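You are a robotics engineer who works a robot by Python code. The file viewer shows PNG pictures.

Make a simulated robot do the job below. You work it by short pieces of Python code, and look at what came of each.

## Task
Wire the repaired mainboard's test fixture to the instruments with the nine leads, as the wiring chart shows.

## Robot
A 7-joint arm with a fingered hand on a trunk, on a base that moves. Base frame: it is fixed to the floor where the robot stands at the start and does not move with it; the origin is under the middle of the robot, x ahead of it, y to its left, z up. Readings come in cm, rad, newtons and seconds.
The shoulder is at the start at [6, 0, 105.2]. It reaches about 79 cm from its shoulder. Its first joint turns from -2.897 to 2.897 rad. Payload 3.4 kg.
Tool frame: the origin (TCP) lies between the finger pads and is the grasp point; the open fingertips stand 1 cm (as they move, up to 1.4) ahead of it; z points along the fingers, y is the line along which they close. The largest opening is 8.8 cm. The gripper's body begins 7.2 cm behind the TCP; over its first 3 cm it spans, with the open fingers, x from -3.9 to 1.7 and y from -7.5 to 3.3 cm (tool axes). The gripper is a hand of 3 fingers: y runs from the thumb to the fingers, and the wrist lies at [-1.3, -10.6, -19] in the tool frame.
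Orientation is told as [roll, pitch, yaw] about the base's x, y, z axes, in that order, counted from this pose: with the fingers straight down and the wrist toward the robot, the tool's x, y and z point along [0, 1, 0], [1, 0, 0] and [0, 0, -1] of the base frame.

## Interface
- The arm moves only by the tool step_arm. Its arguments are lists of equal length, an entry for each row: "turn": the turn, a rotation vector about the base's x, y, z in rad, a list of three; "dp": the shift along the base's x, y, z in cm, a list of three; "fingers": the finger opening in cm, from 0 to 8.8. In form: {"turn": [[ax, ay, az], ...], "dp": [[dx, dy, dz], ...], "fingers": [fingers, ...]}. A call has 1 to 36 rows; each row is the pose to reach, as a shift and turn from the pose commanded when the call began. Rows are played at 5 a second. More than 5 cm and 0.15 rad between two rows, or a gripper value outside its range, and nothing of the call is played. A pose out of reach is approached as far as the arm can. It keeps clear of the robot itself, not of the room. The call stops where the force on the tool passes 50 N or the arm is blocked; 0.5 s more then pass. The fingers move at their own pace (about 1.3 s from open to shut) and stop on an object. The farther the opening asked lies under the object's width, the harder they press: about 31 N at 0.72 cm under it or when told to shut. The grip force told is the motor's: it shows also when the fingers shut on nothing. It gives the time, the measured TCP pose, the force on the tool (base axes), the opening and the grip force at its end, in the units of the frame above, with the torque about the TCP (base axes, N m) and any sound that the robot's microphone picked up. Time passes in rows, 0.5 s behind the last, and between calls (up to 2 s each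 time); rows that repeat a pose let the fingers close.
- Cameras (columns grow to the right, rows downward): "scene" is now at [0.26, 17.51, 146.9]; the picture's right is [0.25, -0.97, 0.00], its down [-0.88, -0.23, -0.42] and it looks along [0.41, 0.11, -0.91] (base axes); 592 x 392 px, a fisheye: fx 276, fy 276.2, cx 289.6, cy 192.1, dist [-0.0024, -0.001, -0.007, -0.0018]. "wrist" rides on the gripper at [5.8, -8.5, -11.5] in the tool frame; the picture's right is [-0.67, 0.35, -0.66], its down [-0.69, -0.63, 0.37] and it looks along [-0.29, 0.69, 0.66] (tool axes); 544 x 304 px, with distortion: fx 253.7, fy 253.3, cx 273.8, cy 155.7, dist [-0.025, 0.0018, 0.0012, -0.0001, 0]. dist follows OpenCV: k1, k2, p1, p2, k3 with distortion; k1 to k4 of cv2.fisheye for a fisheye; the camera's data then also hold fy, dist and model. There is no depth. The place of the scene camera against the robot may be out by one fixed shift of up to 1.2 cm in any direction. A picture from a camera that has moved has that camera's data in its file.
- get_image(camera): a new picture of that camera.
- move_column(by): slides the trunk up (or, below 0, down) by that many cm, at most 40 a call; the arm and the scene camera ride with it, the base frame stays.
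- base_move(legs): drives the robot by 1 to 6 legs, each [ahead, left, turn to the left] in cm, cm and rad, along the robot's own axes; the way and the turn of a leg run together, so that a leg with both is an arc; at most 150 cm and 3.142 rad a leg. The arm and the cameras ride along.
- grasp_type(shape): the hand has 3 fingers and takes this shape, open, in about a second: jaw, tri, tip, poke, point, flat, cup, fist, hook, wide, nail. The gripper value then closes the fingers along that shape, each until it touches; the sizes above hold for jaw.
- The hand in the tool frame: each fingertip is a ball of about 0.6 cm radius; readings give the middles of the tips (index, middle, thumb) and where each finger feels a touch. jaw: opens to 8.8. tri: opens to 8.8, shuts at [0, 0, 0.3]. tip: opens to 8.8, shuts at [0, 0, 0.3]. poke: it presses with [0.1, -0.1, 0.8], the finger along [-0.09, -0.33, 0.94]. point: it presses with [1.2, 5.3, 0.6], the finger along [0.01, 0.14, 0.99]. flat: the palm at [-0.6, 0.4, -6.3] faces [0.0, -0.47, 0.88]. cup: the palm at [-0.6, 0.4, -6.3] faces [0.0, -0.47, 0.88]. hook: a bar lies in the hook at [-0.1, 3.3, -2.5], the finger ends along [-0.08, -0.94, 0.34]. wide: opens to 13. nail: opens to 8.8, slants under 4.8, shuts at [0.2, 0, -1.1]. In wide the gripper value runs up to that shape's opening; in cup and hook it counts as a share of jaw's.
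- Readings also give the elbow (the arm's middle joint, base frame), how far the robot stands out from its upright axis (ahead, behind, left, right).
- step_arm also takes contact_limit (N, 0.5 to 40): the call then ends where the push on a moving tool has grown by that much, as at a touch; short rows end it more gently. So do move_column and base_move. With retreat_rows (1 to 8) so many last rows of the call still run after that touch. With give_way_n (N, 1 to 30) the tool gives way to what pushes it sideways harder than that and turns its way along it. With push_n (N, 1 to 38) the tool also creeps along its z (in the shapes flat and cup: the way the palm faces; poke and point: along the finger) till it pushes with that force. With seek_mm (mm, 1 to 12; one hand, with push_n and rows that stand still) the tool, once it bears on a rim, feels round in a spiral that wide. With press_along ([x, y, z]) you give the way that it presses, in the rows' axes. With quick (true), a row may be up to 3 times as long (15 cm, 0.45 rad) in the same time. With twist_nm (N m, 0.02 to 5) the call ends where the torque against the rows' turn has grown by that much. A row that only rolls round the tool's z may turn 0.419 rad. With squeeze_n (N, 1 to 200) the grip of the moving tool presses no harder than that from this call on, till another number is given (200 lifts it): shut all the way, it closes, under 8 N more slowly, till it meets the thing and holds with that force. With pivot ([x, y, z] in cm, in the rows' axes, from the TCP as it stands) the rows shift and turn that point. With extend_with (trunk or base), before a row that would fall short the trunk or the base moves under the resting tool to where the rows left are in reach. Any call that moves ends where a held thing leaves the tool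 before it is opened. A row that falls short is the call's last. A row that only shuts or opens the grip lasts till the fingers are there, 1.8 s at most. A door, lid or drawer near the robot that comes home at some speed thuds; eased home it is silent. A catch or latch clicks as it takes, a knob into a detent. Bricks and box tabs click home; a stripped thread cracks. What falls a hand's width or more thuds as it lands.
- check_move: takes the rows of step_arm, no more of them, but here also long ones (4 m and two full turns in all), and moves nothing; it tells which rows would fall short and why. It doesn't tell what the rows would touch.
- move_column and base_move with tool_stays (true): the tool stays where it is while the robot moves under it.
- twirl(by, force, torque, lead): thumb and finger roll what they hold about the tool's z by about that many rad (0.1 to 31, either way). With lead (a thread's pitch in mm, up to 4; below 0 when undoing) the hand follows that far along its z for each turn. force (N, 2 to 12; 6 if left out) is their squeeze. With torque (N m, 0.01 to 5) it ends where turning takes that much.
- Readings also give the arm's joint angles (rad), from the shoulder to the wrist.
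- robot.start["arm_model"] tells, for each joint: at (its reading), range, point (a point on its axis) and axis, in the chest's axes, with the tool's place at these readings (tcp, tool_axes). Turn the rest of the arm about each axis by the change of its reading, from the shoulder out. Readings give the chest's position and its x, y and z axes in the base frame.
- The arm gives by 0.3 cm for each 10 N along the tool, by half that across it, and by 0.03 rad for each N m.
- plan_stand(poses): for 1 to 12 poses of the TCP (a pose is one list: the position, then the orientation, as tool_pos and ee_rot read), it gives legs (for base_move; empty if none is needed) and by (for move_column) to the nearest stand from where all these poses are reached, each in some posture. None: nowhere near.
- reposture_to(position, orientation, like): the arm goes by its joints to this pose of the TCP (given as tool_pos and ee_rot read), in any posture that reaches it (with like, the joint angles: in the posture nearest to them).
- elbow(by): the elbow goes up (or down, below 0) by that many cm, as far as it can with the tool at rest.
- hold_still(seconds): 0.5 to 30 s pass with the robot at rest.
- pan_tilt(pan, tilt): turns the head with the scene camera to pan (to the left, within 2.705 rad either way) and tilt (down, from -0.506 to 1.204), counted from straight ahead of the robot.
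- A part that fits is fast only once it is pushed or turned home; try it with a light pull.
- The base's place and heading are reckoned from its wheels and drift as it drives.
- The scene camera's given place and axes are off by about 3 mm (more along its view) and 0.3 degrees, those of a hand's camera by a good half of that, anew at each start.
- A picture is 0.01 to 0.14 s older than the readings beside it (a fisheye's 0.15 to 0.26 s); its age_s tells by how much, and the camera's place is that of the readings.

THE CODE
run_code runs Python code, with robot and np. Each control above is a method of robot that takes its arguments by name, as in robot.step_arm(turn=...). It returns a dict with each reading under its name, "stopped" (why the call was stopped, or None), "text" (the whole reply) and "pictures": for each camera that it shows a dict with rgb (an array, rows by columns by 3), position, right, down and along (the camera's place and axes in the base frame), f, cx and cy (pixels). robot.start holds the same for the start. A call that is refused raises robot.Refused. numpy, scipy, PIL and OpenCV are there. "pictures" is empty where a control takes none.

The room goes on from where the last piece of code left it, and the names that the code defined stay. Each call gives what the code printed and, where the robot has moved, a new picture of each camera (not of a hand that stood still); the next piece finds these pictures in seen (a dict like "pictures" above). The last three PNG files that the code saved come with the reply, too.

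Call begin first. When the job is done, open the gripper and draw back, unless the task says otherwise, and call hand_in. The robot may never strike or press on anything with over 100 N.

Request:
begin()

```text
The code runs in /workdir/runs/start0.
t: 0.0
tool_pos: [26.28, -20.48, 113.44]
ee_rot: [0.002, 0.001, -0.001]
contact_force: [0.8, 0.7, 0.1]
ft_torque: [0.0, 0.0, 0.01]
gripper_width: 8.71
gripper_force: 0.1
shape: jaw
fingertips: [[0.42, 4.84, 0.2], [-0.87, 4.94, 0.29], [0.0, -4.96, 0.13]]
joint angles: [1.035, -0.414, -0.084, 2.026, 0.567, 1.264, -1.218]
elbow: [1.96, 6.3, 130.24]
trunk travel left (down, up): [-52.5, 6.5]
robot x, y, heading: [-0.08, 0.21, -0.002]
stands out: [32.7, 24.5, 25.1, 26.3]
chest position: [-0.16, 0.04, 105.06]
chest axes: [[1.0, 0.0, 0.0008], [0.0, 1.0, -0.0004], [-0.0008, 0.0004, 1.0]]
head pan, tilt: [0.255, 1.133]
at 0 s; pictures: scene, wrist
```

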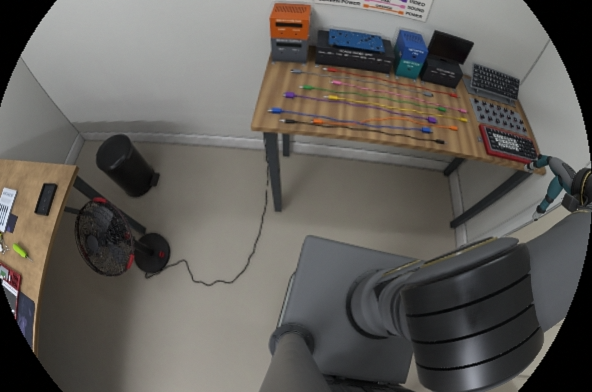

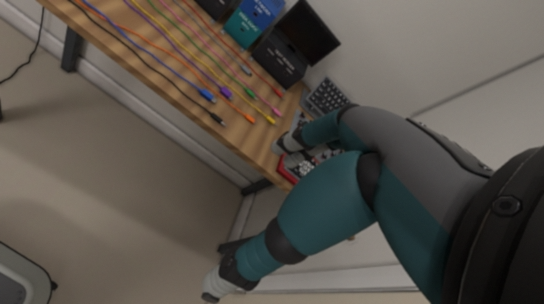

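```python
import json
print({k:(v if k not in ('pictures',) else None) for k,v in robot.start.items()})
for c,p in robot.start['pictures'].items():
    print(c,{k:(v if k!='rgb' else v.shape) for k,v in p.items()})
r=robot.pan_tilt(pan=-0.2,tilt=0.6)
print(r['text'])
```

```text
{'stopped': None, 'text': 't: 0.0\ntool_pos: [26.28, -20.48, 113.44]\nee_rot: [0.002, 0.001, -0.001]\ncontact_force: [0.8, 0.7, 0.1]\nft_torque: [0.0, 0.0, 0.01]\ngripper_width: 8.71\ngripper_force: 0.1\nshape: jaw\nfingertips: [[0.42, 4.84, 0.2], [-0.87, 4.94, 0.29], [0.0, -4.96, 0.13]]\njoint angles: [1.035, -0.414, -0.084, 2.026, 0.567, 1.264, -1.218]\nelbow: [1.96, 6.3, 130.24]\ntrunk travel left (down, up): [-52.5, 6.5]\nrobot x, y, heading: [-0.08, 0.21, -0.002]\nstands out: [32.7, 24.5, 25.1, 26.3]\nchest position: [-0.16, 0.04, 105.06]\nchest axes: [[1.0, 0.0, 0.0008], [0.0, 1.0, -0.0004], [-0.0008, 0.0004, 1.0]]\nhead pan, tilt: [0.255, 1.133]', 't': 0.0, 'tool_pos': [26.28, -20.48, 113.44], 'ee_rot': [0.002, 0.001, -0.001], 'contact_force': [0.8, 0.7, 0.1], 'ft_torque': [0.0, 0.0, 0.01], 'gripper_width': 8.71, 'gripper_force': 0.1, 'shape': 'jaw', 'fingertips': [[0.42, 4.84, 0.2], [-0.87, 4.94, 0.29], [0.0, -4.96, 0.13]], 'joint angles': [1.035, -0.414, -0.084, 2.026, 0.567, 1.264, -1.218], 'elbow': [1.96, 6.3, 130.24], 'trunk travel left (down, up)': [-52.5, 6.5], 'robot x, y, heading': [-0.08, 0.21, -0.002], 'stands out': [32.7, 24.5, 25.1, 26.3], 'chest position': [-0.16, 0.04, 105.06], 'chest axes': [[1.0, 0.0, 0.0008], [0.0, 1.0, -0.0004], [-0.0008, 0.0004, 1.0]], 'head pan, tilt': [0.255, 1.133], 'pictures': None, 'arm_model': {'at': [1.03428, -0.41312, -0.08412, 2.0265, 0.56723, 1.26379, -1.21894], 'range': [[-2.86234, 2.86234], [-1.46608, 2.05949], [-2.56563, 2.56563], [0.03491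, 2.56563], [-2.86234, 2.86234], [-2.00713, 2.00713], [-3.00197, 3.00197]], 'point': [[6.07, -0.04, -15.32], [6.09, -0.04, 0.03], [4.49, 2.65, 7.19], [2.12, 6.1, 25.25], [6.5, -2.98, 28.23], [15.88, -21.88, 27.29], [20.09, -21.88, 21.69]], 'axis': [[-0.0008, 0.0004, -1.0], [0.8595, 0.5111, -0.0005], [-0.2044, 0.3446, 0.9162], [0.8958, 0.4431, 0.0332], [0.4443, -0.8948, -0.0446], [0.7502, 0.3444, 0.5644], [0.6011, 0.0005, -0.7992]], 'slides': [False, False, False, False, False, False, False], 'tcp': [26.45, -20.6, 8.3], 'tool_axes': [[-0.0001, 1.0, 0.0006], [1.0, 0.0001, -0.0009], [-0.0009, 0.0006, -1.0]]}}
scene {'position': array([  0.26,  17.51, 146.9 ]), 'right': array([ 2.522e-01, -9.677e-01,  6.000e-04]), 'down': array([-0.8759, -0.2285, -0.4249]), 'along': array([ 0.4113,  0.1066, -0.9052]), 'f': 276.0, 'cx': 289.6, 'cy': 192.1, 'fy': 276.2, 'dist': array([-0.0024, -0.001 , -0.007 , -0.0018]), 'model': 'fisheye', 'age_s': 0.162, 'rgb': (392, 592, 3)}
wrist {'position': array([ 17.74, -14.63, 125.  ]), 'right': array([ 0.3473, -0.6696,  0.6565]), 'down': array([-0.6292, -0.6855, -0.3664]), 'along': array([ 0.6953, -0.2858, -0.6594]), 'f': 253.7, 'cx': 273.8, 'cy': 155.7, 'fy': 253.3, 'dist': array([-0.025 ,  0.0018,  0.0012, -0.0001,  0.    ]), 'model': 'radial', 'age_s': 0.042, 'rgb': (304, 544, 3)}
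t: 1.4
tool_pos: [26.3, -20.51, 113.43]
ee_rot: [0.002, -0.001, -0.001]
contact_force: [0.4, -0.3, 0.2]
ft_torque: [-0.04, -0.01, -0.03]
gripper_width: 8.71
gripper_force: 0.0
shape: jaw
fingertips: [[0.42, 4.84, 0.2], [-0.87, 4.94, 0.29], [0.0, -4.96, 0.13]]
joint angles: [1.033, -0.412, -0.084, 2.026, 0.567, 1.262, -1.22]
elbow: [1.96, 6.3, 130.24]
trunk travel left (down, up): [-52.5, 6.5]
robot x, y, heading: [-0.08, 0.21, -0.002]
stands out: [32.7, 24.5, 24.0, 26.3]
chest position: [-0.16, 0.04, 105.06]
chest axes: [[1.0, 0.0, 0.0008], [0.0, 1.0, -0.0004], [-0.0008, 0.0004, 1.0]]
head pan, tilt: [-0.202, 0.6]
at 1 s; pictures: scene, wrist
```

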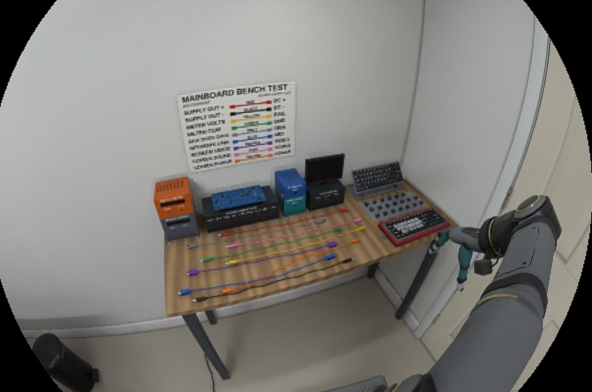

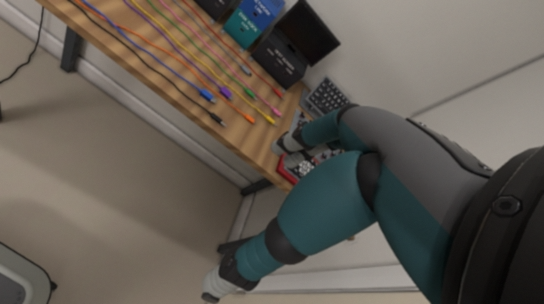

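```python
import numpy as np, cv2, time, pickle
from PIL import Image, ImageDraw
from scipy.spatial.transform import Rotation as Rot
np.set_printoptions(precision=3,suppress=True,linewidth=160)
def Kmat(p): return np.array([[p['f'],0,p['cx']],[0,p.get('fy',p['f']),p['cy']],[0,0,1.]])
def Rc(p): return np.array([p['right'],p['down'],p['along']],float).T
def ray(p,uv):
    uv=np.array(uv,float).reshape(-1,1,2)
    if p.get('model')=='fisheye':
        x=(uv[:,0,0]-p['cx'])/p['f']; y=(uv[:,0,1]-p['cy'])/p['fy']
        td=np.hypot(x,y); k=p['dist']; t=td.copy()
        for _ in range(20):
            t=td/(1+k[0]*t**2+k[1]*t**4+k[2]*t**6+k[3]*t**8)
        s=np.sin(t)/np.maximum(td,1e-9)
        d=np.stack([x*s,y*s,np.cos(t)],1)
    else:
        n=cv2.undistortPoints(uv,Kmat(p),np.array(p['dist'],float))[:,0]
        d=np.c_[n,np.ones(len(n))]
    d=d@Rc(p).T
    return d/np.linalg.norm(d,axis=1,keepdims=True)
def proj(p,P):
    P=np.array(P,float).reshape(-1,3)
    c=(P-np.array(p['position']))@Rc(p)
    if p.get('model')=='fisheye':
        r=np.hypot(c[:,0],c[:,1]); t=np.arctan2(r,c[:,2]); k=p['dist']
        td=t*(1+k[0]*t**2+k[1]*t**4+k[2]*t**6+k[3]*t**8)
        s=td/np.maximum(r,1e-9)
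        return np.stack([p['cx']+p['f']*c[:,0]*s,p['cy']+p['fy']*c[:,1]*s],1)
    x=c[:,0]/c[:,2];y=c[:,1]/c[:,2];k1,k2,p1,p2,k3=p['dist'];r2=x*x+y*y
    g=1+k1*r2+k2*r2**2+k3*r2**3
    xd=x*g+2*p1*x*y+p2*(r2+2*x*x); yd=y*g+p1*(r2+2*y*y)+2*p2*x*y
    return np.stack([p['cx']+p['f']*xd,p['cy']+p['fy']*yd],1)
def hit(p,uv,val,ax=2):
    d=ray(p,uv);o=np.array(p['position'])
    t=(val-o[ax])/d[:,ax]
    return o+d*t[:,None]
def tri(obs):
    A=np.zeros((3,3));b=np.zeros(3)
    for p,uv in obs:
        d=ray(p,uv)[0];M=np.eye(3)-np.outer(d,d);A+=M;b+=M@np.array(p['position'])
    X=np.linalg.solve(A,b)
    return X,[np.round(proj(p,X)[0]-np.array(uv),1) for p,uv in obs]
def crop(p,box,s=4,name='c.png',grid=True,pts=None,step=None):
    x0,y0,x1,y1=box
    im=Image.fromarray(p['rgb'] if isinstance(p,dict) else p).crop(box).resize(((x1-x0)*s,(y1-y0)*s),Image.BICUBIC)
    d=ImageDraw.Draw(im)
    if grid:
        st=step or (20 if (x1-x0)>120 else 10)
        for x in range((x0//st+1)*st,x1,st):
            X=(x-x0+.5)*s; d.line([X,0,X,6],fill='yellow'); d.text((X+2,6),str(x),fill='yellow')
        for y in range((y0//st+1)*st,y1,st):
            Y=(y-y0+.5)*s; d.line([0,Y,6,Y],fill='yellow'); d.text((8,Y-5),str(y),fill='yellow')
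    if pts is not None:
        for u,v in pts:
            X=(u-x0+.5)*s;Y=(v-y0+.5)*s
            d.line([X-4,Y,X+4,Y],fill='cyan');d.line([X,Y-4,X,Y+4],fill='cyan')
    if name: im.save(name)
    return im
s0=robot.start['pictures']['scene']; s1=seen['scene']
crop(s1,(140,70,460,330),4,'a.png')
for z in (70,75): print(hit(s1,[(167,316),(456,226),(163,225)],z))
print(hit(s1,[(226,378),(400,317)],0))
print(hit(s0,[(277,210),(287,156)],0))
```

```text
[[ 54.709  46.493  70.   ]
 [ 74.38  -85.382  70.   ]
 [105.221  54.642  70.   ]]
[[ 51.564  44.49   75.   ]
 [ 70.026 -79.284  75.   ]
 [ 98.973  52.138  75.   ]]
[[ 54.003  38.457   0.   ]
 [ 69.481 -71.011   0.   ]]
[[54.256 38.932  0.   ]
 [90.899 42.728  0.   ]]
at 1 s; pictures: a.png
```

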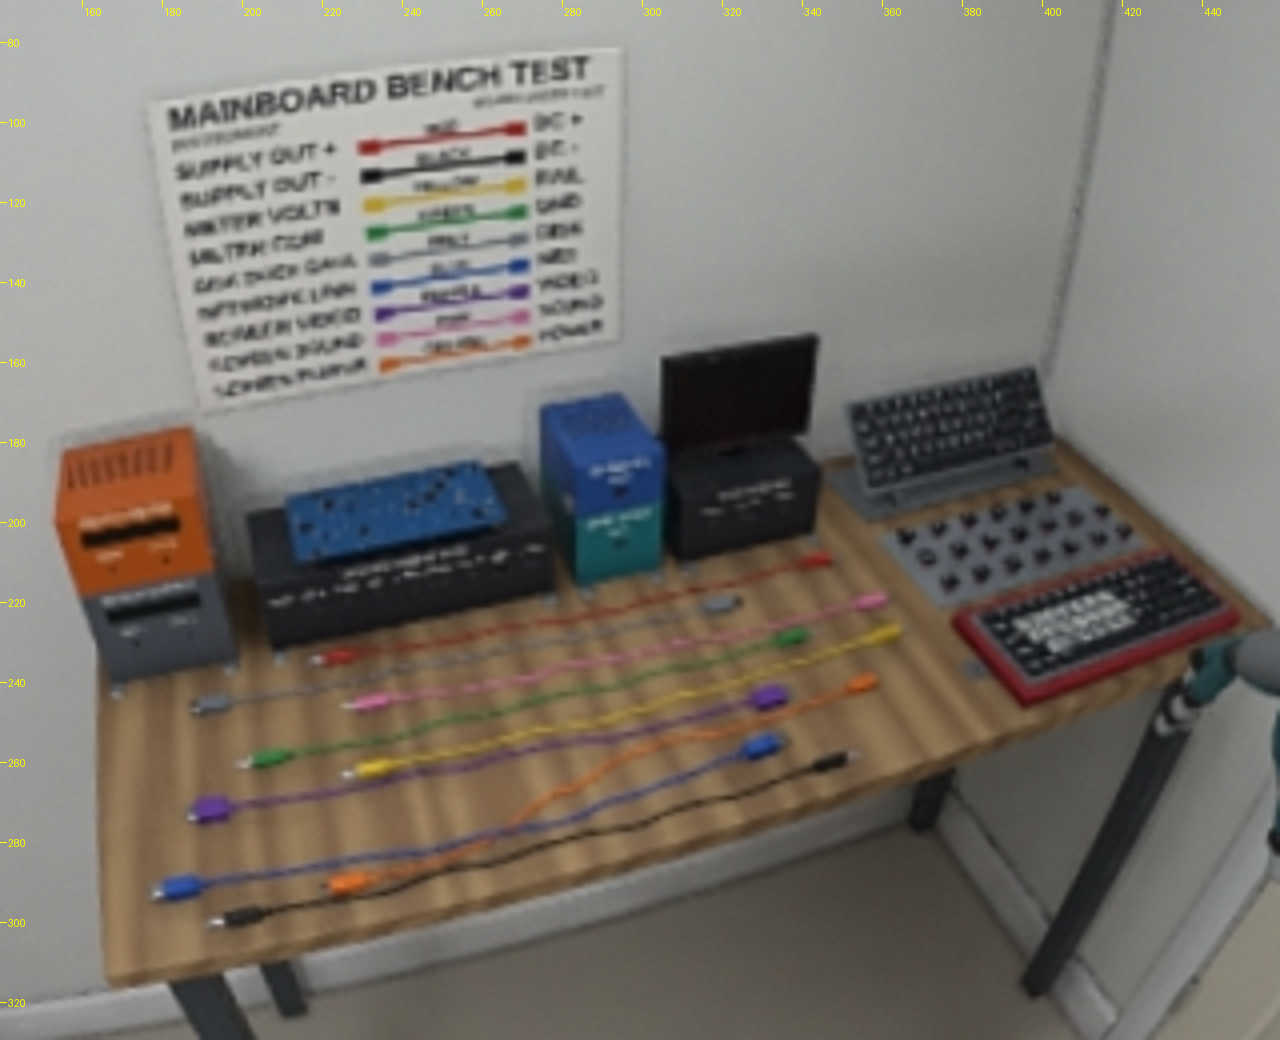

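```python
print(hit(s1,[(240,224),(181,238),(293,214),(325,206),(184,291),(349,261),(364,227)],74))
r=robot.base_move(legs=[[15,3,0.148]])
print(r['text'])
r=robot.pan_tilt(pan=-0.15,tilt=0.6)
s2=robot.get_image(camera='scene')
print(s2.keys())
s2=s2['pictures']['scene']
crop(s2,(130,50,490,350),3,'a.png')
```

```text
[[ 95.027  16.978  74.   ]
 [ 90.218  42.808  74.   ]
 [ 97.346  -6.872  74.   ]
 [100.081 -22.724  74.   ]
 [ 62.247  39.337  74.   ]
 [ 65.377 -21.485  74.   ]
 [ 82.116 -34.915  74.   ]]
t: 3.0
tool_pos: [43.58, -12.23, 113.43]
ee_rot: [0.001, -0.002, 0.149]
contact_force: [0.6, 0.1, -0.3]
ft_torque: [0.01, 0.0, 0.0]
gripper_width: 8.72
gripper_force: 0.0
shape: jaw
fingertips: [[0.42, 4.84, 0.2], [-0.87, 4.94, 0.29], [0.0, -4.96, 0.13]]
joint angles: [1.035, -0.414, -0.086, 2.028, 0.567, 1.264, -1.22]
elbow: [15.53, 10.54, 130.33]
trunk travel left (down, up): [-52.5, 6.5]
robot x, y, heading: [14.24, 4.11, 0.149]
stands out: [32.7, 25.6, 27.5, 26.5]
chest position: [14.52, 4.17, 105.2]
chest axes: [[0.9891, 0.1471, 0.0006], [-0.1471, 0.9891, -0.0004], [-0.0007, 0.0003, 1.0]]
head pan, tilt: [-0.202, 0.599]
dict_keys(['stopped', 'text', 'taken', 'pictures'])
at 4 s; pictures: scene, wrist, a.png
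```

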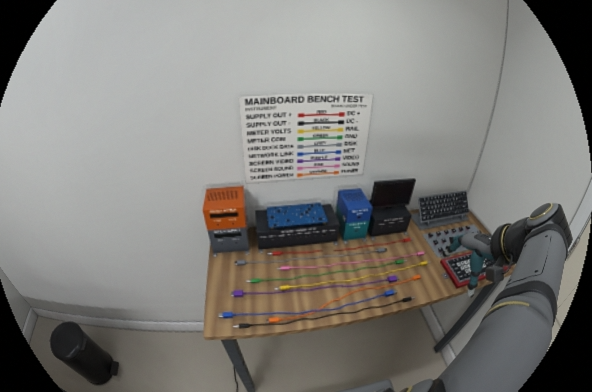

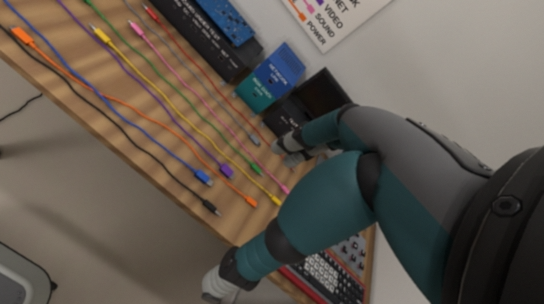

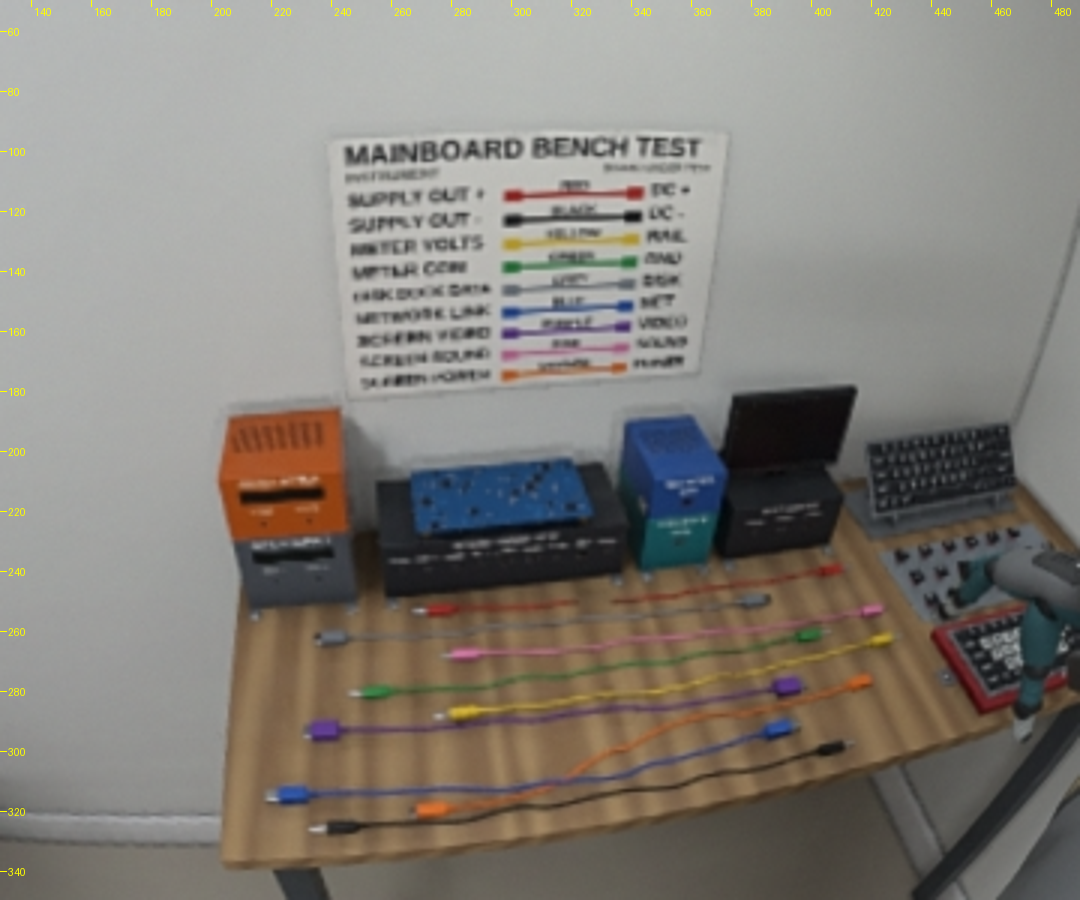

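```python
pairs={'desk FL':((166.5,314),(203.5,337.5)),'blueL':((184,291),(226,314.3)),'blackR':((347,260),(406.5,299)),'purpL':((192,271.5),(237.5,293)),'greyR':((319.5,220.5),(380.5,249.5)),'orange topFL':((153.5,198),(203,209)),'fixt FLb':((207.5,231),(258.5,248)),'fixt FRb':((278,217),(336.5,241)),'screen TR':((344,153),(415,178.5)),'chartBL':((189.5,173),(246,182.5)),'chartBR':((295,154.5),(362.5,174))}
for k,(a,b) in pairs.items(): print(k,*tri([(s1,a),(s2,b)]))
R0=np.array([[0,1,0],[1,0,0],[0,0,-1.]]).T
def Rof(e): return Rot.from_euler('xyz',e).as_matrix()@R0
def eul(R): return Rot.from_matrix(R@R0.T).as_euler('xyz')
last=r
def upd(r):
    global last
    if 'tool_pos' in r: last=r
    return r
def cur(): return np.array(last['tool_pos'],float),Rof(last['ee_rot'])
print(r.keys())
print(robot.get_image(camera='wrist')['text'])
```

```text
desk FL [47.65  41.881 82.327] [array([-0.4,  0.1]), array([ 0.4, -0.1])]
blueL [55.527 36.525 82.814] [array([-0.3,  0.1]), array([ 0.3, -0.1])]
blackR [ 59.25  -17.101  82.352] [array([-0.1,  0.1]), array([ 0.2, -0.1])]
purpL [62.928 34.052 83.266] [array([-0.1,  0. ]), array([ 0.1, -0. ])]
greyR [ 81.485 -13.908  81.982] [array([-0.2,  0.2]), array([ 0.2, -0.2])]
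orange topFL [ 76.698  43.431 104.19 ] [array([-0.2,  0.1]), array([ 0.3, -0. ])]
fixt FLb [81.267 29.044 84.025] [array([-0.2,  0.1]), array([ 0.2, -0.1])]
fixt FRb [85.201  1.86  83.359] [array([-0.3,  0.3]), array([ 0.4, -0.3])]
screen TR [ 95.976 -27.34  102.869] [array([-0.2,  0.3]), array([ 0.2, -0.3])]
chartBL [ 93.497  33.163 102.431] [array([ 0.1, -0.1]), array([-0.1,  0.1])]
chartBR [100.947  -8.219 101.487] [array([-0.2,  0.2]), array([ 0.2, -0.2])]
dict_keys(['stopped', 'text', 't', 'tool_pos', 'ee_rot', 'contact_force', 'ft_torque', 'gripper_width', 'gripper_force', 'shape', 'fingertips', 'joint angles', 'elbow', 'trunk travel left (down, up)', 'robot x, y, heading', 'stands out', 'chest position', 'chest axes', 'head pan, tilt', 'pictures'])
taken
at 4 s; pictures: none, as the robot has not moved
```

```python
def brief(r):
    print('t',r.get('t'),'pos',r.get('tool_pos'),'rot',r.get('ee_rot'),'F',r.get('contact_force'),'T',r.get('ft_torque'),'w',r.get('gripper_width'),'gf',r.get('gripper_force'),'stop',r.get('stopped'))
    std={'t','tool_pos','ee_rot','contact_force','ft_torque','gripper_width','gripper_force','shape','fingertips','elbow','trunk travel left (down, up)','robot x, y, heading','stands out','chest position','chest axes','head pan, tilt'}
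    for l in r['text'].split('\n'):
        if l.split(':')[0] not in std: print('   ',l)
GRIP=[8.8]
def rows_to(P,R,P0,Rr0,dmax=4.0,amax=0.12,nmin=1):
    dp=np.array(P)-P0; rv=Rot.from_matrix(R@Rr0.T).as_rotvec()
    n=int(max(nmin,np.ceil(np.linalg.norm(dp)/dmax),np.ceil(np.linalg.norm(rv)/amax)))
    return [(dp*(i+1)/n).tolist() for i in range(n)],[(rv*(i+1)/n).tolist() for i in range(n)]
def check(P,R,quiet=False):
    P0,Rr0=cur(); dp,tn=rows_to(P,R,P0,Rr0,dmax=8,amax=0.25)
    c=robot.check_move(turn=tn,dp=dp,fingers=[GRIP[0]]*len(dp))
    if not quiet: print(c['text'])
    return c
def goto(P,R=None,g=None,dmax=4.0,amax=0.12,quiet=False,nmin=1,**kw):
    P0,Rr0=cur()
    if R is None: R=Rr0
    if g is not None: GRIP[0]=g
    dp,tn=rows_to(P,R,P0,Rr0,dmax,amax,nmin)
    if len(dp)>36:
        k=36/len(dp); Pm=P0+(np.array(P)-P0)*k*0.99; Rm=Rot.from_rotvec(Rot.from_matrix(R@Rr0.T).as_rotvec()*k*0.99).as_matrix()@Rr0
        r=goto(Pm,Rm,None,dmax,amax,True,**kw)
        if r['stopped']: brief(r); return r
        return goto(P,R,None,dmax,amax,quiet,**kw)
    r=upd(robot.step_arm(turn=tn,dp=dp,fingers=[GRIP[0]]*len(dp),**kw))
    if not quiet or r['stopped']: brief(r)
    return r
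def img(c='wrist'): return robot.get_image(camera=c)['pictures'][c]
HD=0.148
def Rz(a): return Rot.from_rotvec([0,0,a]).as_matrix()
def ori(yaw,th,cfg='A',roll=0):
    # plug axis points along heading HD+yaw; tool z tilted th from straight down toward that axis
    z=np.array([np.sin(th),0,-np.cos(th)]); y=np.array([0,1. if cfg=='A' else -1.,0]); x=np.cross(y,z)
    return Rz(HD+yaw)@Rot.from_rotvec([roll,0,0]).as_matrix()@np.array([x,y,z]).T
ORG=np.array([14.24,4.11,0])
def D(u,v,z): return ORG+Rz(HD)@np.array([u,v,z],float)
def toD(P): return (np.array(P)-ORG)@Rz(HD)
print(toD(cur()[0]))
c=check(D(45,0,105),ori(-np.pi/2,0,'B'))
print(c.keys())
c=check(D(55,0,100),ori(0,0.7,'A'))
c=check(D(55,0,100),ori(0,0.7,'B'))
```

```text
[ 26.577 -20.503 113.44 ]
would fall short: row 12, 13 (row 12: joint 6 at its end (1 is at the shoulder); short by 2.0 cm and 0.209 rad; the last pose is in reach with the trunk moved by 5.0 cm; with extend_with the robot looks for a place from which the rows are in reach)
fingertips at the last pose, as now bent (base frame): [[54.1, 9.4, 104.8], [53.8, 10.8, 104.7], [63.8, 11.4, 105.0]]
dict_keys(['stopped', 'text', 'would fall short', 'fingertips at the last pose, as now bent (base frame)', 'pictures'])
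every row is in reach
fingertips at the last pose, as now bent (base frame): [[67.8, 16.9, 99.6], [68.9, 17.2, 100.4], [69.6, 7.2, 100.0]]
every row is in reach
fingertips at the last pose, as now bent (base frame): [[70.0, 7.4, 100.2], [69.0, 7.1, 99.2], [68.1, 17.1, 100.0]]
at 4 s; pictures: scene, wrist
```

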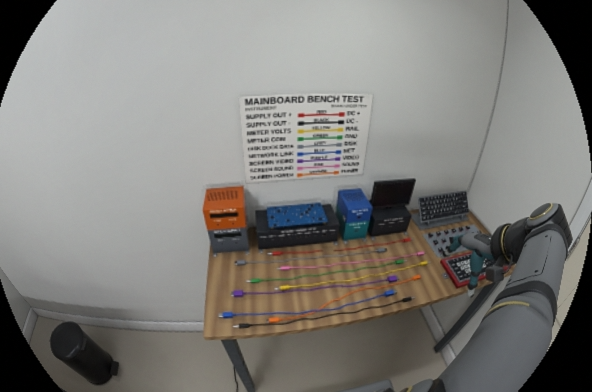

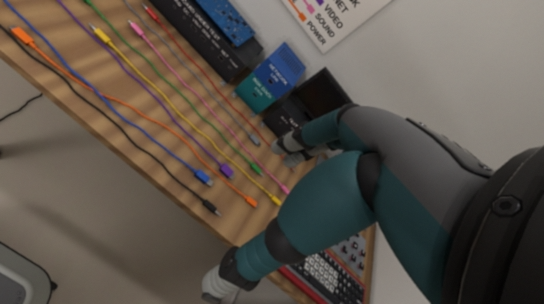

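```python
w=robot.start['pictures']['wrist']
Rt=Rof(robot.start['ee_rot']); Pt=np.array(robot.start['tool_pos'])
CR=Rt.T@Rc(w); CP=Rt.T@(w['position']-Pt)
print(CR,CP)
def lookpose(C,T,roll=0):
    a=np.array(T,float)-C; a/=np.linalg.norm(a)
    up=np.array([0,0,1.]) if abs(a[2])<0.95 else Rz(HD)@np.array([1.,0,0])
    rgt=np.cross(a,up); rgt/=np.linalg.norm(rgt); dn=np.cross(a,rgt)
    Rcw=np.array([rgt,dn,a]).T@Rot.from_rotvec([0,0,roll]).as_matrix()
    R=Rcw@CR.T
    U,_,V=np.linalg.svd(R);R=U@V
    return C-R@CP,R
print(toD([93.5,33.2,102.4]),toD([100.9,-8.2,101.5]))
P,R=lookpose(D(45,-4,116),D(84,-4,113),0.5)
print(toD(P),eul(R)); check(P,R)
P,R=lookpose(D(45,-4,116),D(84,-4,113),0.0)
print(toD(P),eul(R)); check(P,R)
```

```text
[[-0.668 -0.687 -0.286]
 [ 0.347 -0.628  0.696]
 [-0.658  0.366  0.658]] [  5.865  -8.557 -11.54 ]
[ 82.683  17.084 102.4  ] [ 83.897 -24.954 101.5  ]
[ 60.021  -2.004 112.656] [ 1.512 -0.337 -0.549]
every row is in reach
fingertips at the last pose, as now bent (base frame): [[78.0, 8.8, 114.8], [78.4, 8.5, 113.5], [70.0, 13.4, 111.1]]
[ 59.968  -3.294 111.968] [ 1.04 -0.61 -0.29]
every row is in reach
fingertips at the last pose, as now bent (base frame): [[78.0, 8.9, 115.1], [78.5, 8.1, 114.1], [70.3, 10.8, 109.1]]
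at 4 s; pictures: scene, wrist
```

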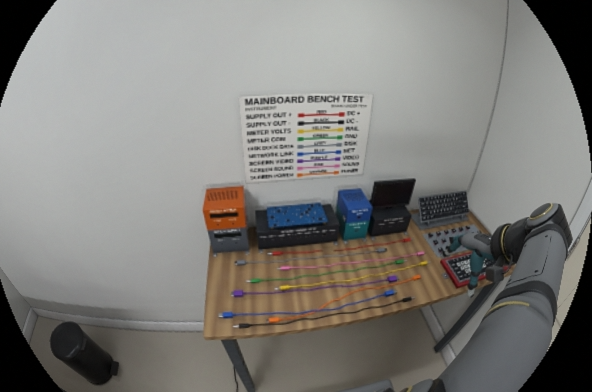

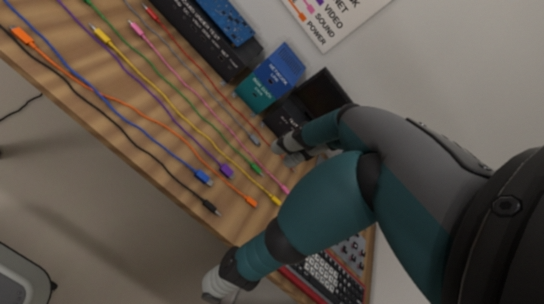

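```python
P,R=lookpose(D(45,-8,112),D(84,-14,104),0.0)
print(toD(P))
goto(P,R)
w1=img(); crop(w1,(0,0,544,304),2,'a.png')
```

```text
[ 59.299  -9.486 106.158]
t 6.7 pos [74.25, 3.16, 106.45] rot [0.977, -0.499, -0.41] F [-0.3, -0.4, 0.1] T [0.01, 0.03, -0.02] w 8.78 gf 0.2 stop None
    joint angles: [0.644, 0.328, 0.195, 2.012, 2.238, 0.826, -1.763]
    joints allow a turn about the tool's z of: [0.524, -2.443]
at 7 s; pictures: scene, wrist, a.png
```

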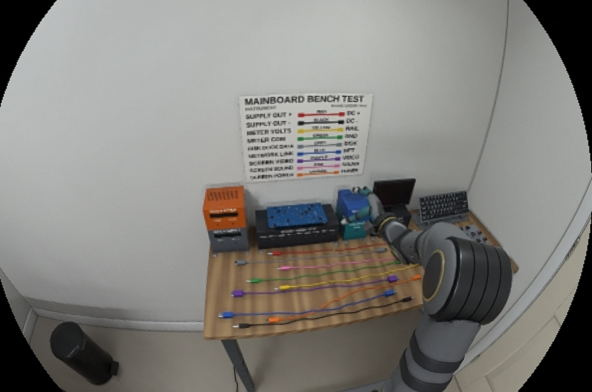

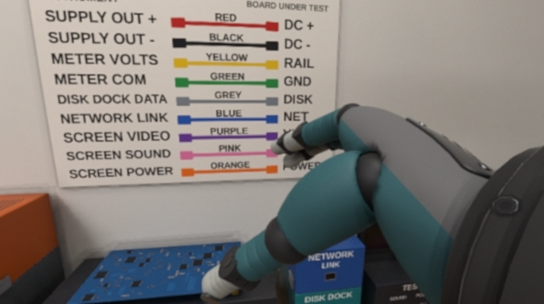

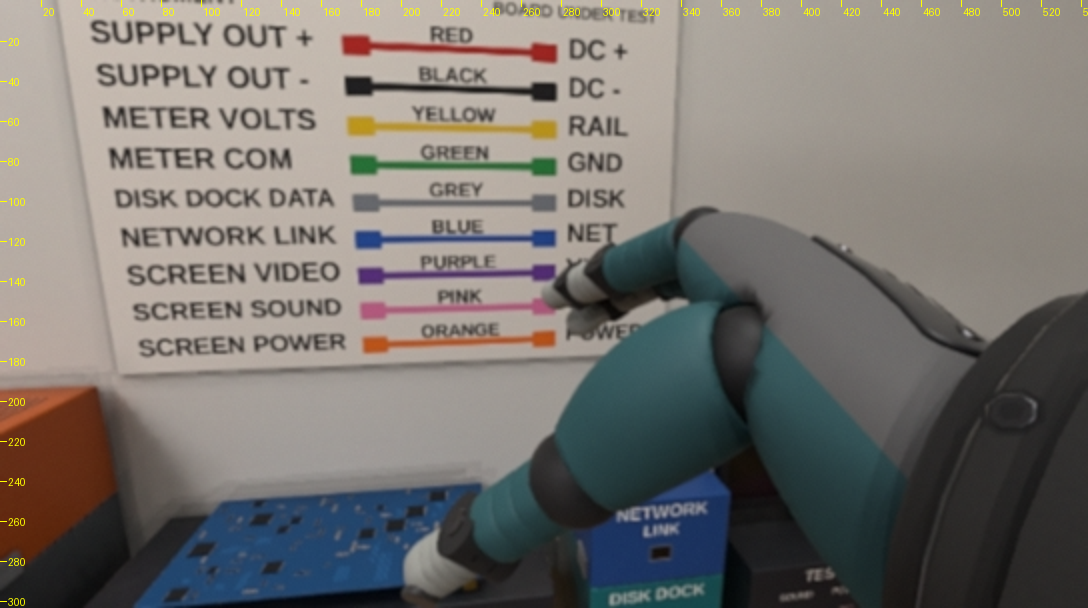

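```python
HANDPTS=np.array([[0.5,4.9,0.2],[-0.9,5,0.3],[0,-5,0.1],[-1.3,-10.6,-19],[5.8,-8.5,-11.5],[-3.9,3.3,-7.2],[1.7,3.3,-7.2],[-3.9,-7.5,-7.2],[1.7,-7.5,-7.2]])
def handD(P,R): return toD(P+HANDPTS@R.T)
def lookpix(C,T,pix=(200,120),roll=0):
    # orient so that T falls on pixel pix
    P,R=lookpose(C,T,roll)
    Rcw=R@CR
    d=np.array([(pix[0]-273.8)/253.7,(pix[1]-155.7)/253.3,1]); d/=np.linalg.norm(d)
    q=Rot.align_vectors([[0,0,1]],[d])[0].as_matrix()
    Rcw=Rcw@q
    R=Rcw@CR.T; U,_,V=np.linalg.svd(R);R=U@V
    return C-R@CP,R
views={}
for name,v in (('f1',-7),('f2',5)):
    P,R=lookpix(D(47,v-2,101),D(70,v,85),(200,110),-0.2)
    print(handD(P,R)[:5]); check(P,R)
```

```text
[[ 61.044 -13.875  89.744]
 [ 60.787 -15.073  89.051]
 [ 51.681 -10.88   88.467]
 [ 41.296 -17.245 104.262]
 [ 47.046  -9.06  100.943]]
every row is in reach
fingertips at the last pose, as now bent (base frame): [[76.8, -0.4, 89.5], [76.7, -1.6, 88.8], [67.1, 1.2, 88.2]]
[[ 61.044  -1.875  89.744]
 [ 60.787  -3.073  89.051]
 [ 51.681   1.12   88.467]
 [ 41.296  -5.245 104.262]
 [ 47.046   2.94  100.943]]
every row is in reach
fingertips at the last pose, as now bent (base frame): [[75.1, 11.5, 89.5], [75.0, 10.2, 88.8], [65.4, 13.1, 88.2]]
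at 7 s; pictures: scene, wrist
```

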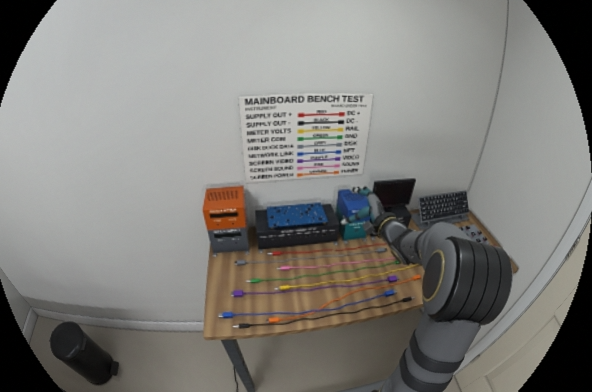

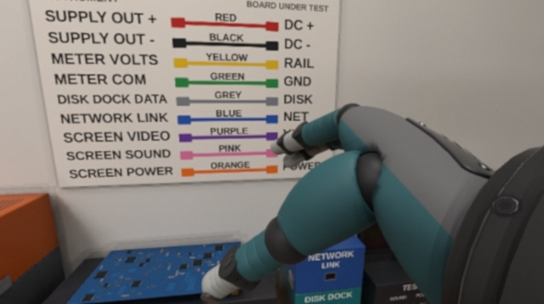

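```python
def snap():
    robot.hold_still(seconds=0.5)
    return img()
for name,v in (('f1',-7),('f2',5)):
    P,R=lookpix(D(47,v-2,101.5),D(70,v,85),(200,110),-0.2)
    goto(P,R)
    views[name]=snap()
    crop(views[name],(0,0,400,304),3,name+'.png')
```

```text
t 8.5 pos [71.81, -0.0, 89.24] rot [0.455, -0.098, -0.211] F [1.3, -0.5, -0.8] T [0.01, 0.0, 0.0] w 8.78 gf 0.0 stop None
    joint angles: [0.541, 0.543, 0.105, 1.885, 1.663, 0.386, -1.494]
    joints allow a turn about the tool's z of: [0.175, -2.094]
t 10.2 pos [70.2, 11.64, 89.53] rot [0.446, -0.101, -0.213] F [0.1, 0.9, 0.1] T [0.05, 0.01, 0.01] w 8.78 gf 0.1 stop None
    joint angles: [0.197, 0.431, 0.052, 2.047, 2.314, 0.253, -1.915]
    joints allow a turn about the tool's z of: [5.934, -2.967]
at 11 s; pictures: scene, wrist, f1.png, f2.png
```

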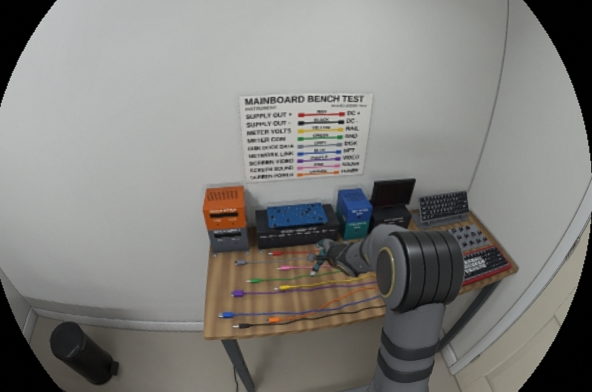

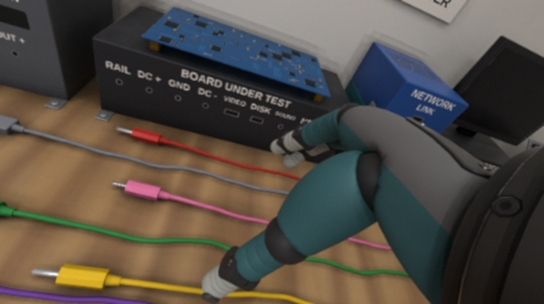

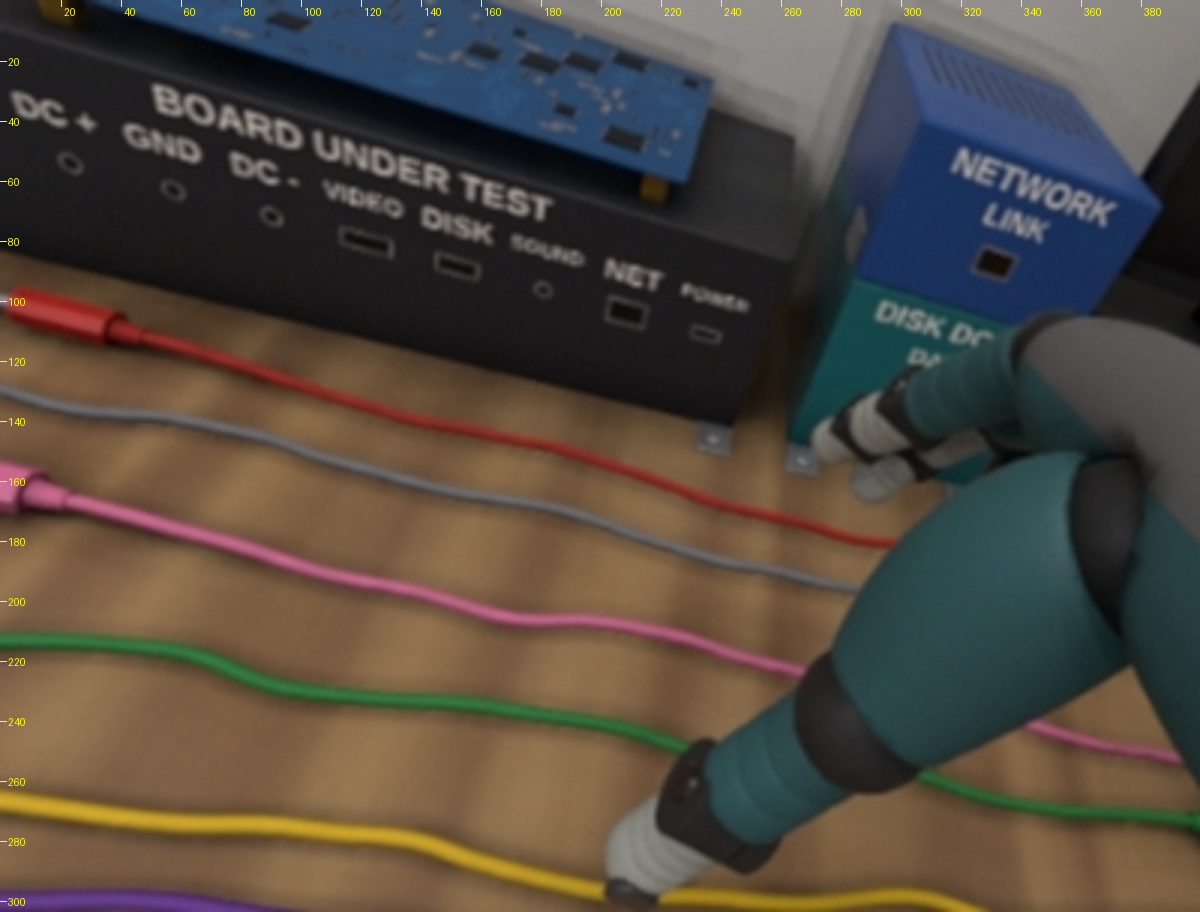

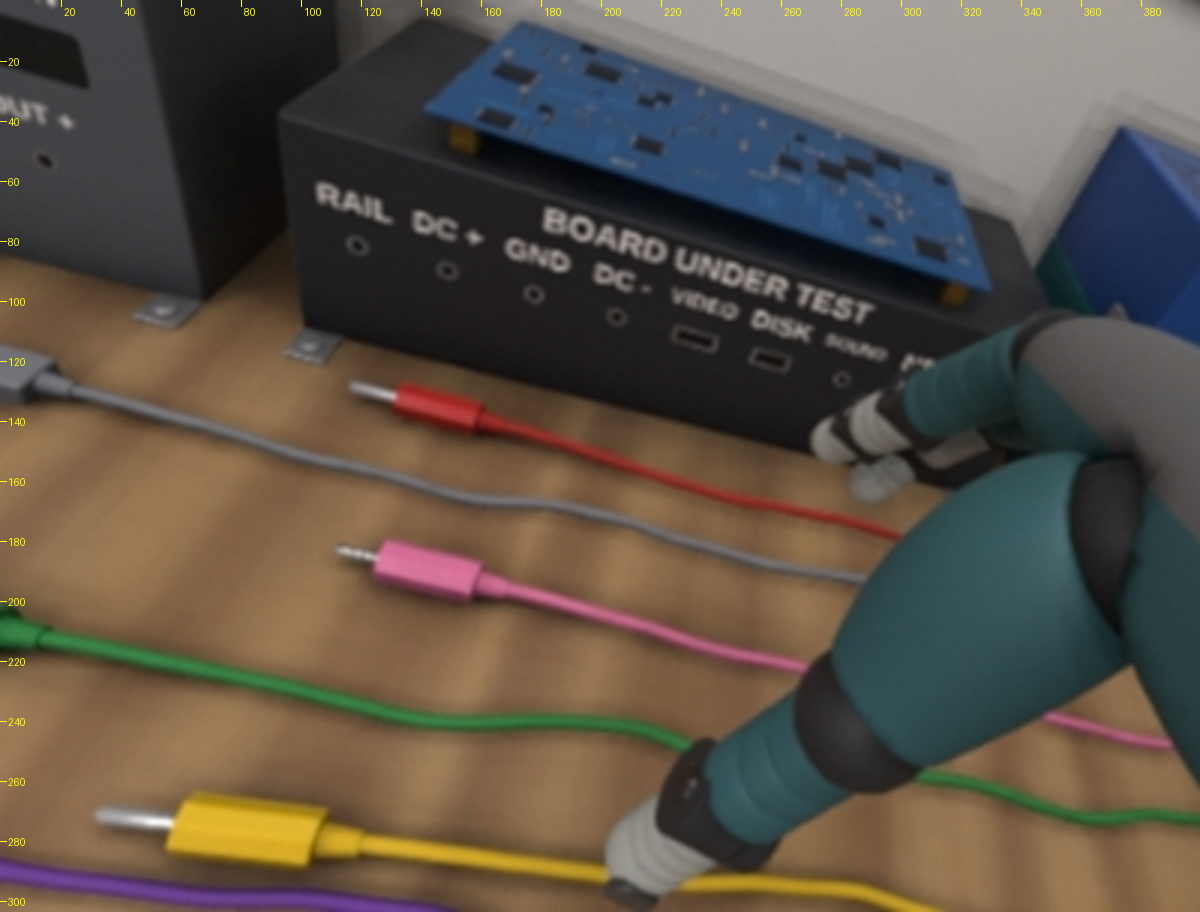

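```python
f1,f2=views['f1'],views['f2']
def t3(x,y,ox=0,oy=0,s=3): return (x/s-0.5+ox,y/s-0.5+oy)
prs={'DC+':((70,163),(447,270)),'GND':((173,189),(534,294)),'DC-':((271,216),(617,316)),'VIDEO':((366,242),(694,339)),'DISK':((457,266),(770,360)),'SOUND':((543,289),(842,379))}
for k,(a,b) in prs.items():
    X,e=tri([(f1,t3(*a)),(f2,t3(*b))]); print(k,toD(X),e)
for name,v,z in (('l1',17,103),('l2',27,103)):
    P,R=lookpix(D(47,v-2,z),D(70,22,91),(180,130),-0.2)
    print(handD(P,R)[:5])
    goto(P,R)
    views[name]=snap()
    crop(views[name],(0,0,400,304),3,name+'.png')
```

```text
DC+ [71.635 10.6   84.813] [array([-0.2,  0.9]), array([ 0.2, -0.8])]
GND [71.603  7.595 84.854] [array([-0.3,  1.1]), array([ 0.3, -1. ])]
DC- [71.562  4.615 84.88 ] [array([-0.2,  0.8]), array([ 0.2, -0.7])]
VIDEO [71.682  1.698 84.747] [array([-0.2,  1. ]), array([ 0.2, -0.8])]
DISK [71.646 -1.306 84.778] [array([-0.3,  1. ]), array([ 0.2, -0.9])]
SOUND [71.607 -4.266 84.829] [array([-0.2,  0.8]), array([ 0.2, -0.7])]
[[ 63.88   12.763  95.401]
 [ 63.994  11.554  94.689]
 [ 54.704  14.19   91.931]
 [ 42.148   5.856 104.998]
 [ 47.068  14.949 102.956]]
t 12.0 pos [70.51, 26.09, 93.59] rot [0.531, -0.349, -0.061] F [-0.2, 0.8, -0.2] T [-0.01, 0.03, -0.02] w 8.78 gf 0.1 stop None
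    joint angles: [-0.379, 0.447, -0.225, 2.046, 2.88, 0.475, -2.299]
    joints allow a turn about the tool's z of: [0.0, -2.793]
[[ 61.344  16.014  95.177]
 [ 60.939  14.868  94.469]
 [ 53.525  21.105  91.829]
 [ 38.837  18.667 105.103]
 [ 47.04   24.926 102.956]]
t 14.7 pos [68.25, 30.63, 93.56] rot [0.523, -0.325, -0.48] F [-0.3, 0.5, -0.9] T [0.01, 0.04, -0.01] w 8.78 gf 0.1 stop None
    joint angles: [-1.51, 0.988, -1.225, 1.974, 2.878, 0.072, -1.246]
    joints allow a turn about the tool's z of: [5.061, -3.142]
at 15 s; pictures: scene, wrist, l1.png, l2.png
```

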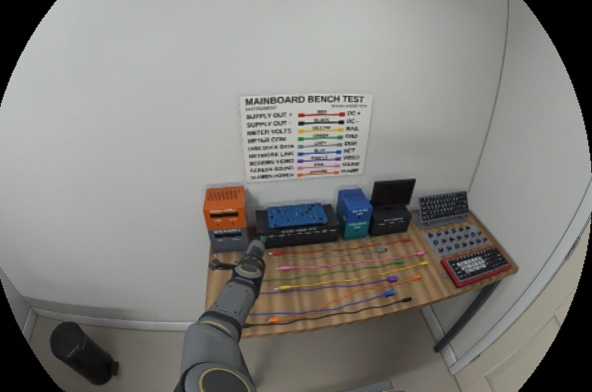

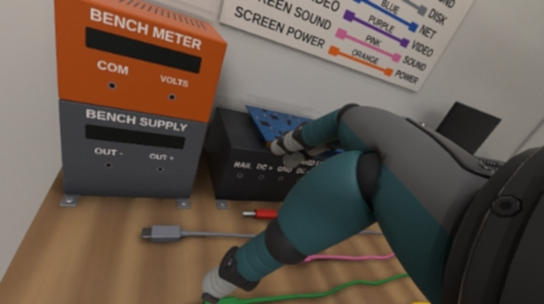

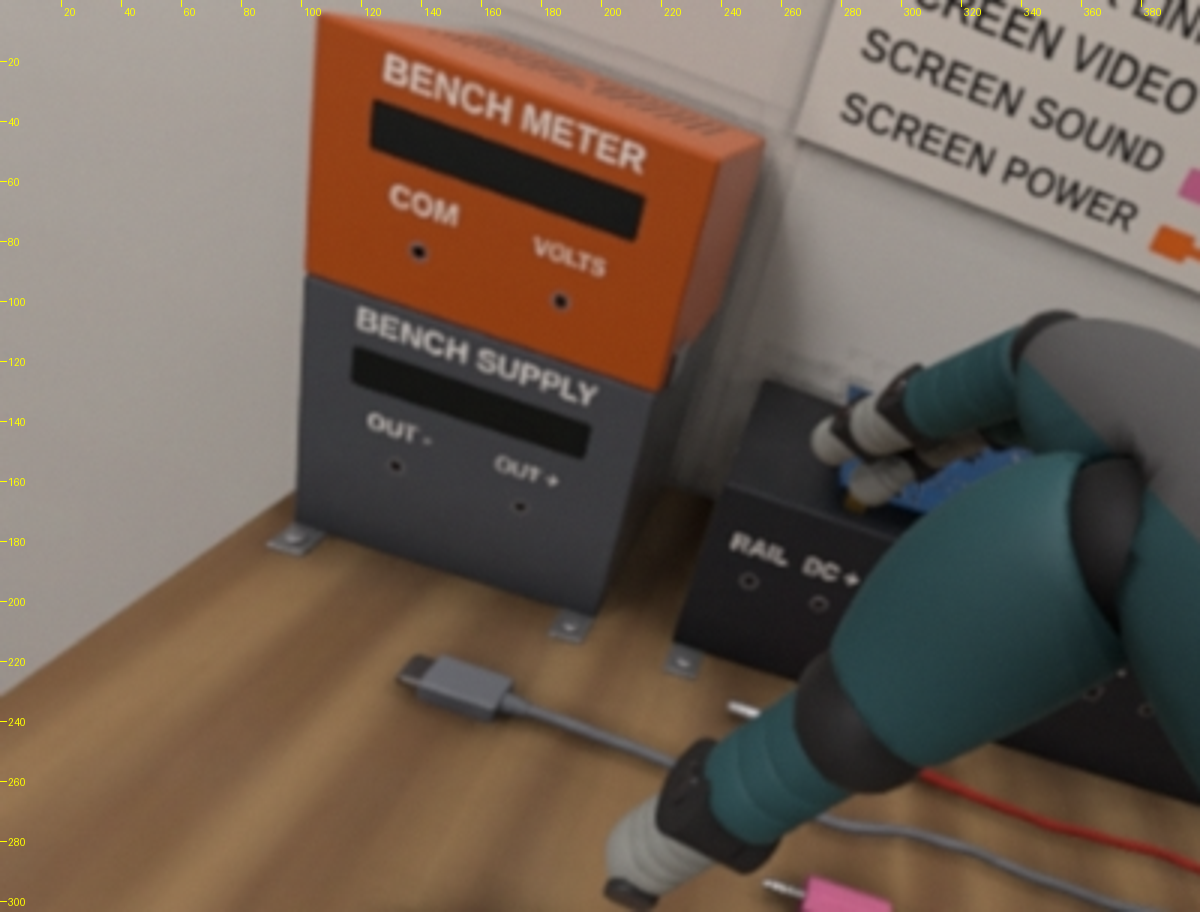

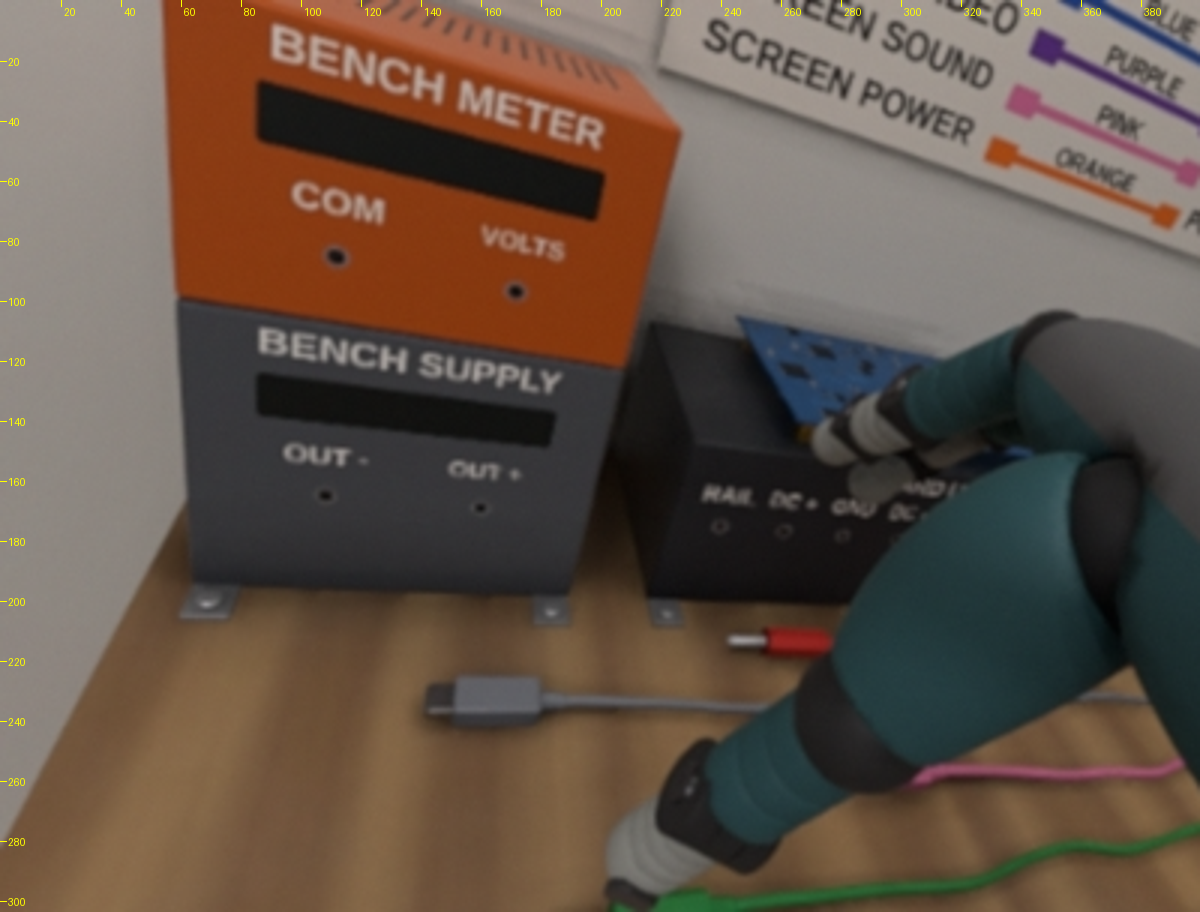

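```python
l1,l2=views['l1'],views['l2']
prs={'COM':((418,251),(336,257)),'VOLTS':((560,301),(515,291)),'OUT-':((395,465),(326,495)),'OUT+':((520,506),(481,508)),'RAIL':((749,581),(720,526)),'DC+':((819,603),(784,531)),'foot1':((295,537),(209,601)),'foot2':((570,626),(552,610)),'foot3':((682,661),(666,612)),'topR':((718,163),(681,130))}
for k,(a,b) in prs.items():
    X,e=tri([(l1,t3(*a)),(l2,t3(*b))]); print(k,toD(X),e)
AM=robot.start['arm_model']
Q0=np.array(AM['at']);PTS=np.array(AM['point']);AXS=np.array(AM['axis']);AXS/=np.linalg.norm(AXS,axis=1,keepdims=True);RNG=np.array(AM['range'])
TCP0=np.array(AM['tcp']);TA0=np.array(AM['tool_axes']).T
def rod(a,t):
    K=np.array([[0,-a[2],a[1]],[a[2],0,-a[0]],[-a[1],a[0],0]]);return np.eye(3)+np.sin(t)*K+(1-np.cos(t))*K@K
def fk(q,full=False):
    R=np.eye(3);t=np.zeros(3);ps=[];as_=[]
    for i in range(7):
        ps.append(R@PTS[i]+t);as_.append(R@AXS[i])
        Ri=rod(AXS[i],q[i]-Q0[i]); t=t+R@(PTS[i]-Ri@PTS[i]); R=R@Ri
    if full: return R@TCP0+t,R@TA0,np.array(ps),np.array(as_)
    return R@TCP0+t,R@TA0
def chest(r=None):
    r=r or last
    return np.array(r['chest position'],float),np.array(r['chest axes'],float).T
upd(robot.hold_still(seconds=0.5))
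cp,cR=chest()
p,Rr=fk(last['joint angles']); print(cp+cR@p,last['tool_pos'],eul(cR@Rr),last['ee_rot'], cp,cR)
```

```text
COM [72.188 28.247 93.233] [array([-0.1,  0.3]), array([ 0. , -0.4])]
VOLTS [72.251 23.226 93.209] [array([-0.1,  0.2]), array([ 0. , -0.2])]
OUT- [72.154 28.227 84.524] [array([-0.1,  0.1]), array([ 0. , -0.2])]
OUT+ [72.212 23.207 84.456] [array([-0.2,  0.3]), array([ 0. , -0.3])]
RAIL [72.36  13.596 84.342] [array([-0.1,  0.1]), array([ 0. , -0.2])]
DC+ [72.316 10.557 84.387] [array([-0.1,  0.3]), array([ 0. , -0.3])]
foot1 [71.307 31.498 80.232] [array([-0.2,  0.2]), array([ 0.1, -0.3])]
foot2 [71.314 19.988 80.16 ] [array([-0.1, -0. ]), array([-0., -0.])]
foot3 [71.432 15.126 80.067] [array([-0. , -0.1]), array([-0. ,  0.1])]
topR [72.341 19.242 99.442] [array([ 0.1, -0.3]), array([-0.1,  0.3])]
[68.359 30.412 93.49 ] [68.27, 30.54, 93.58] [ 0.524 -0.326 -0.482] [0.523, -0.325, -0.48] [ 14.54   4.18 105.18] [[ 0.989 -0.147 -0.001]
 [ 0.147  0.989  0.001]
 [ 0.    -0.001  1.   ]]
at 16 s; pictures: scene, wrist
```

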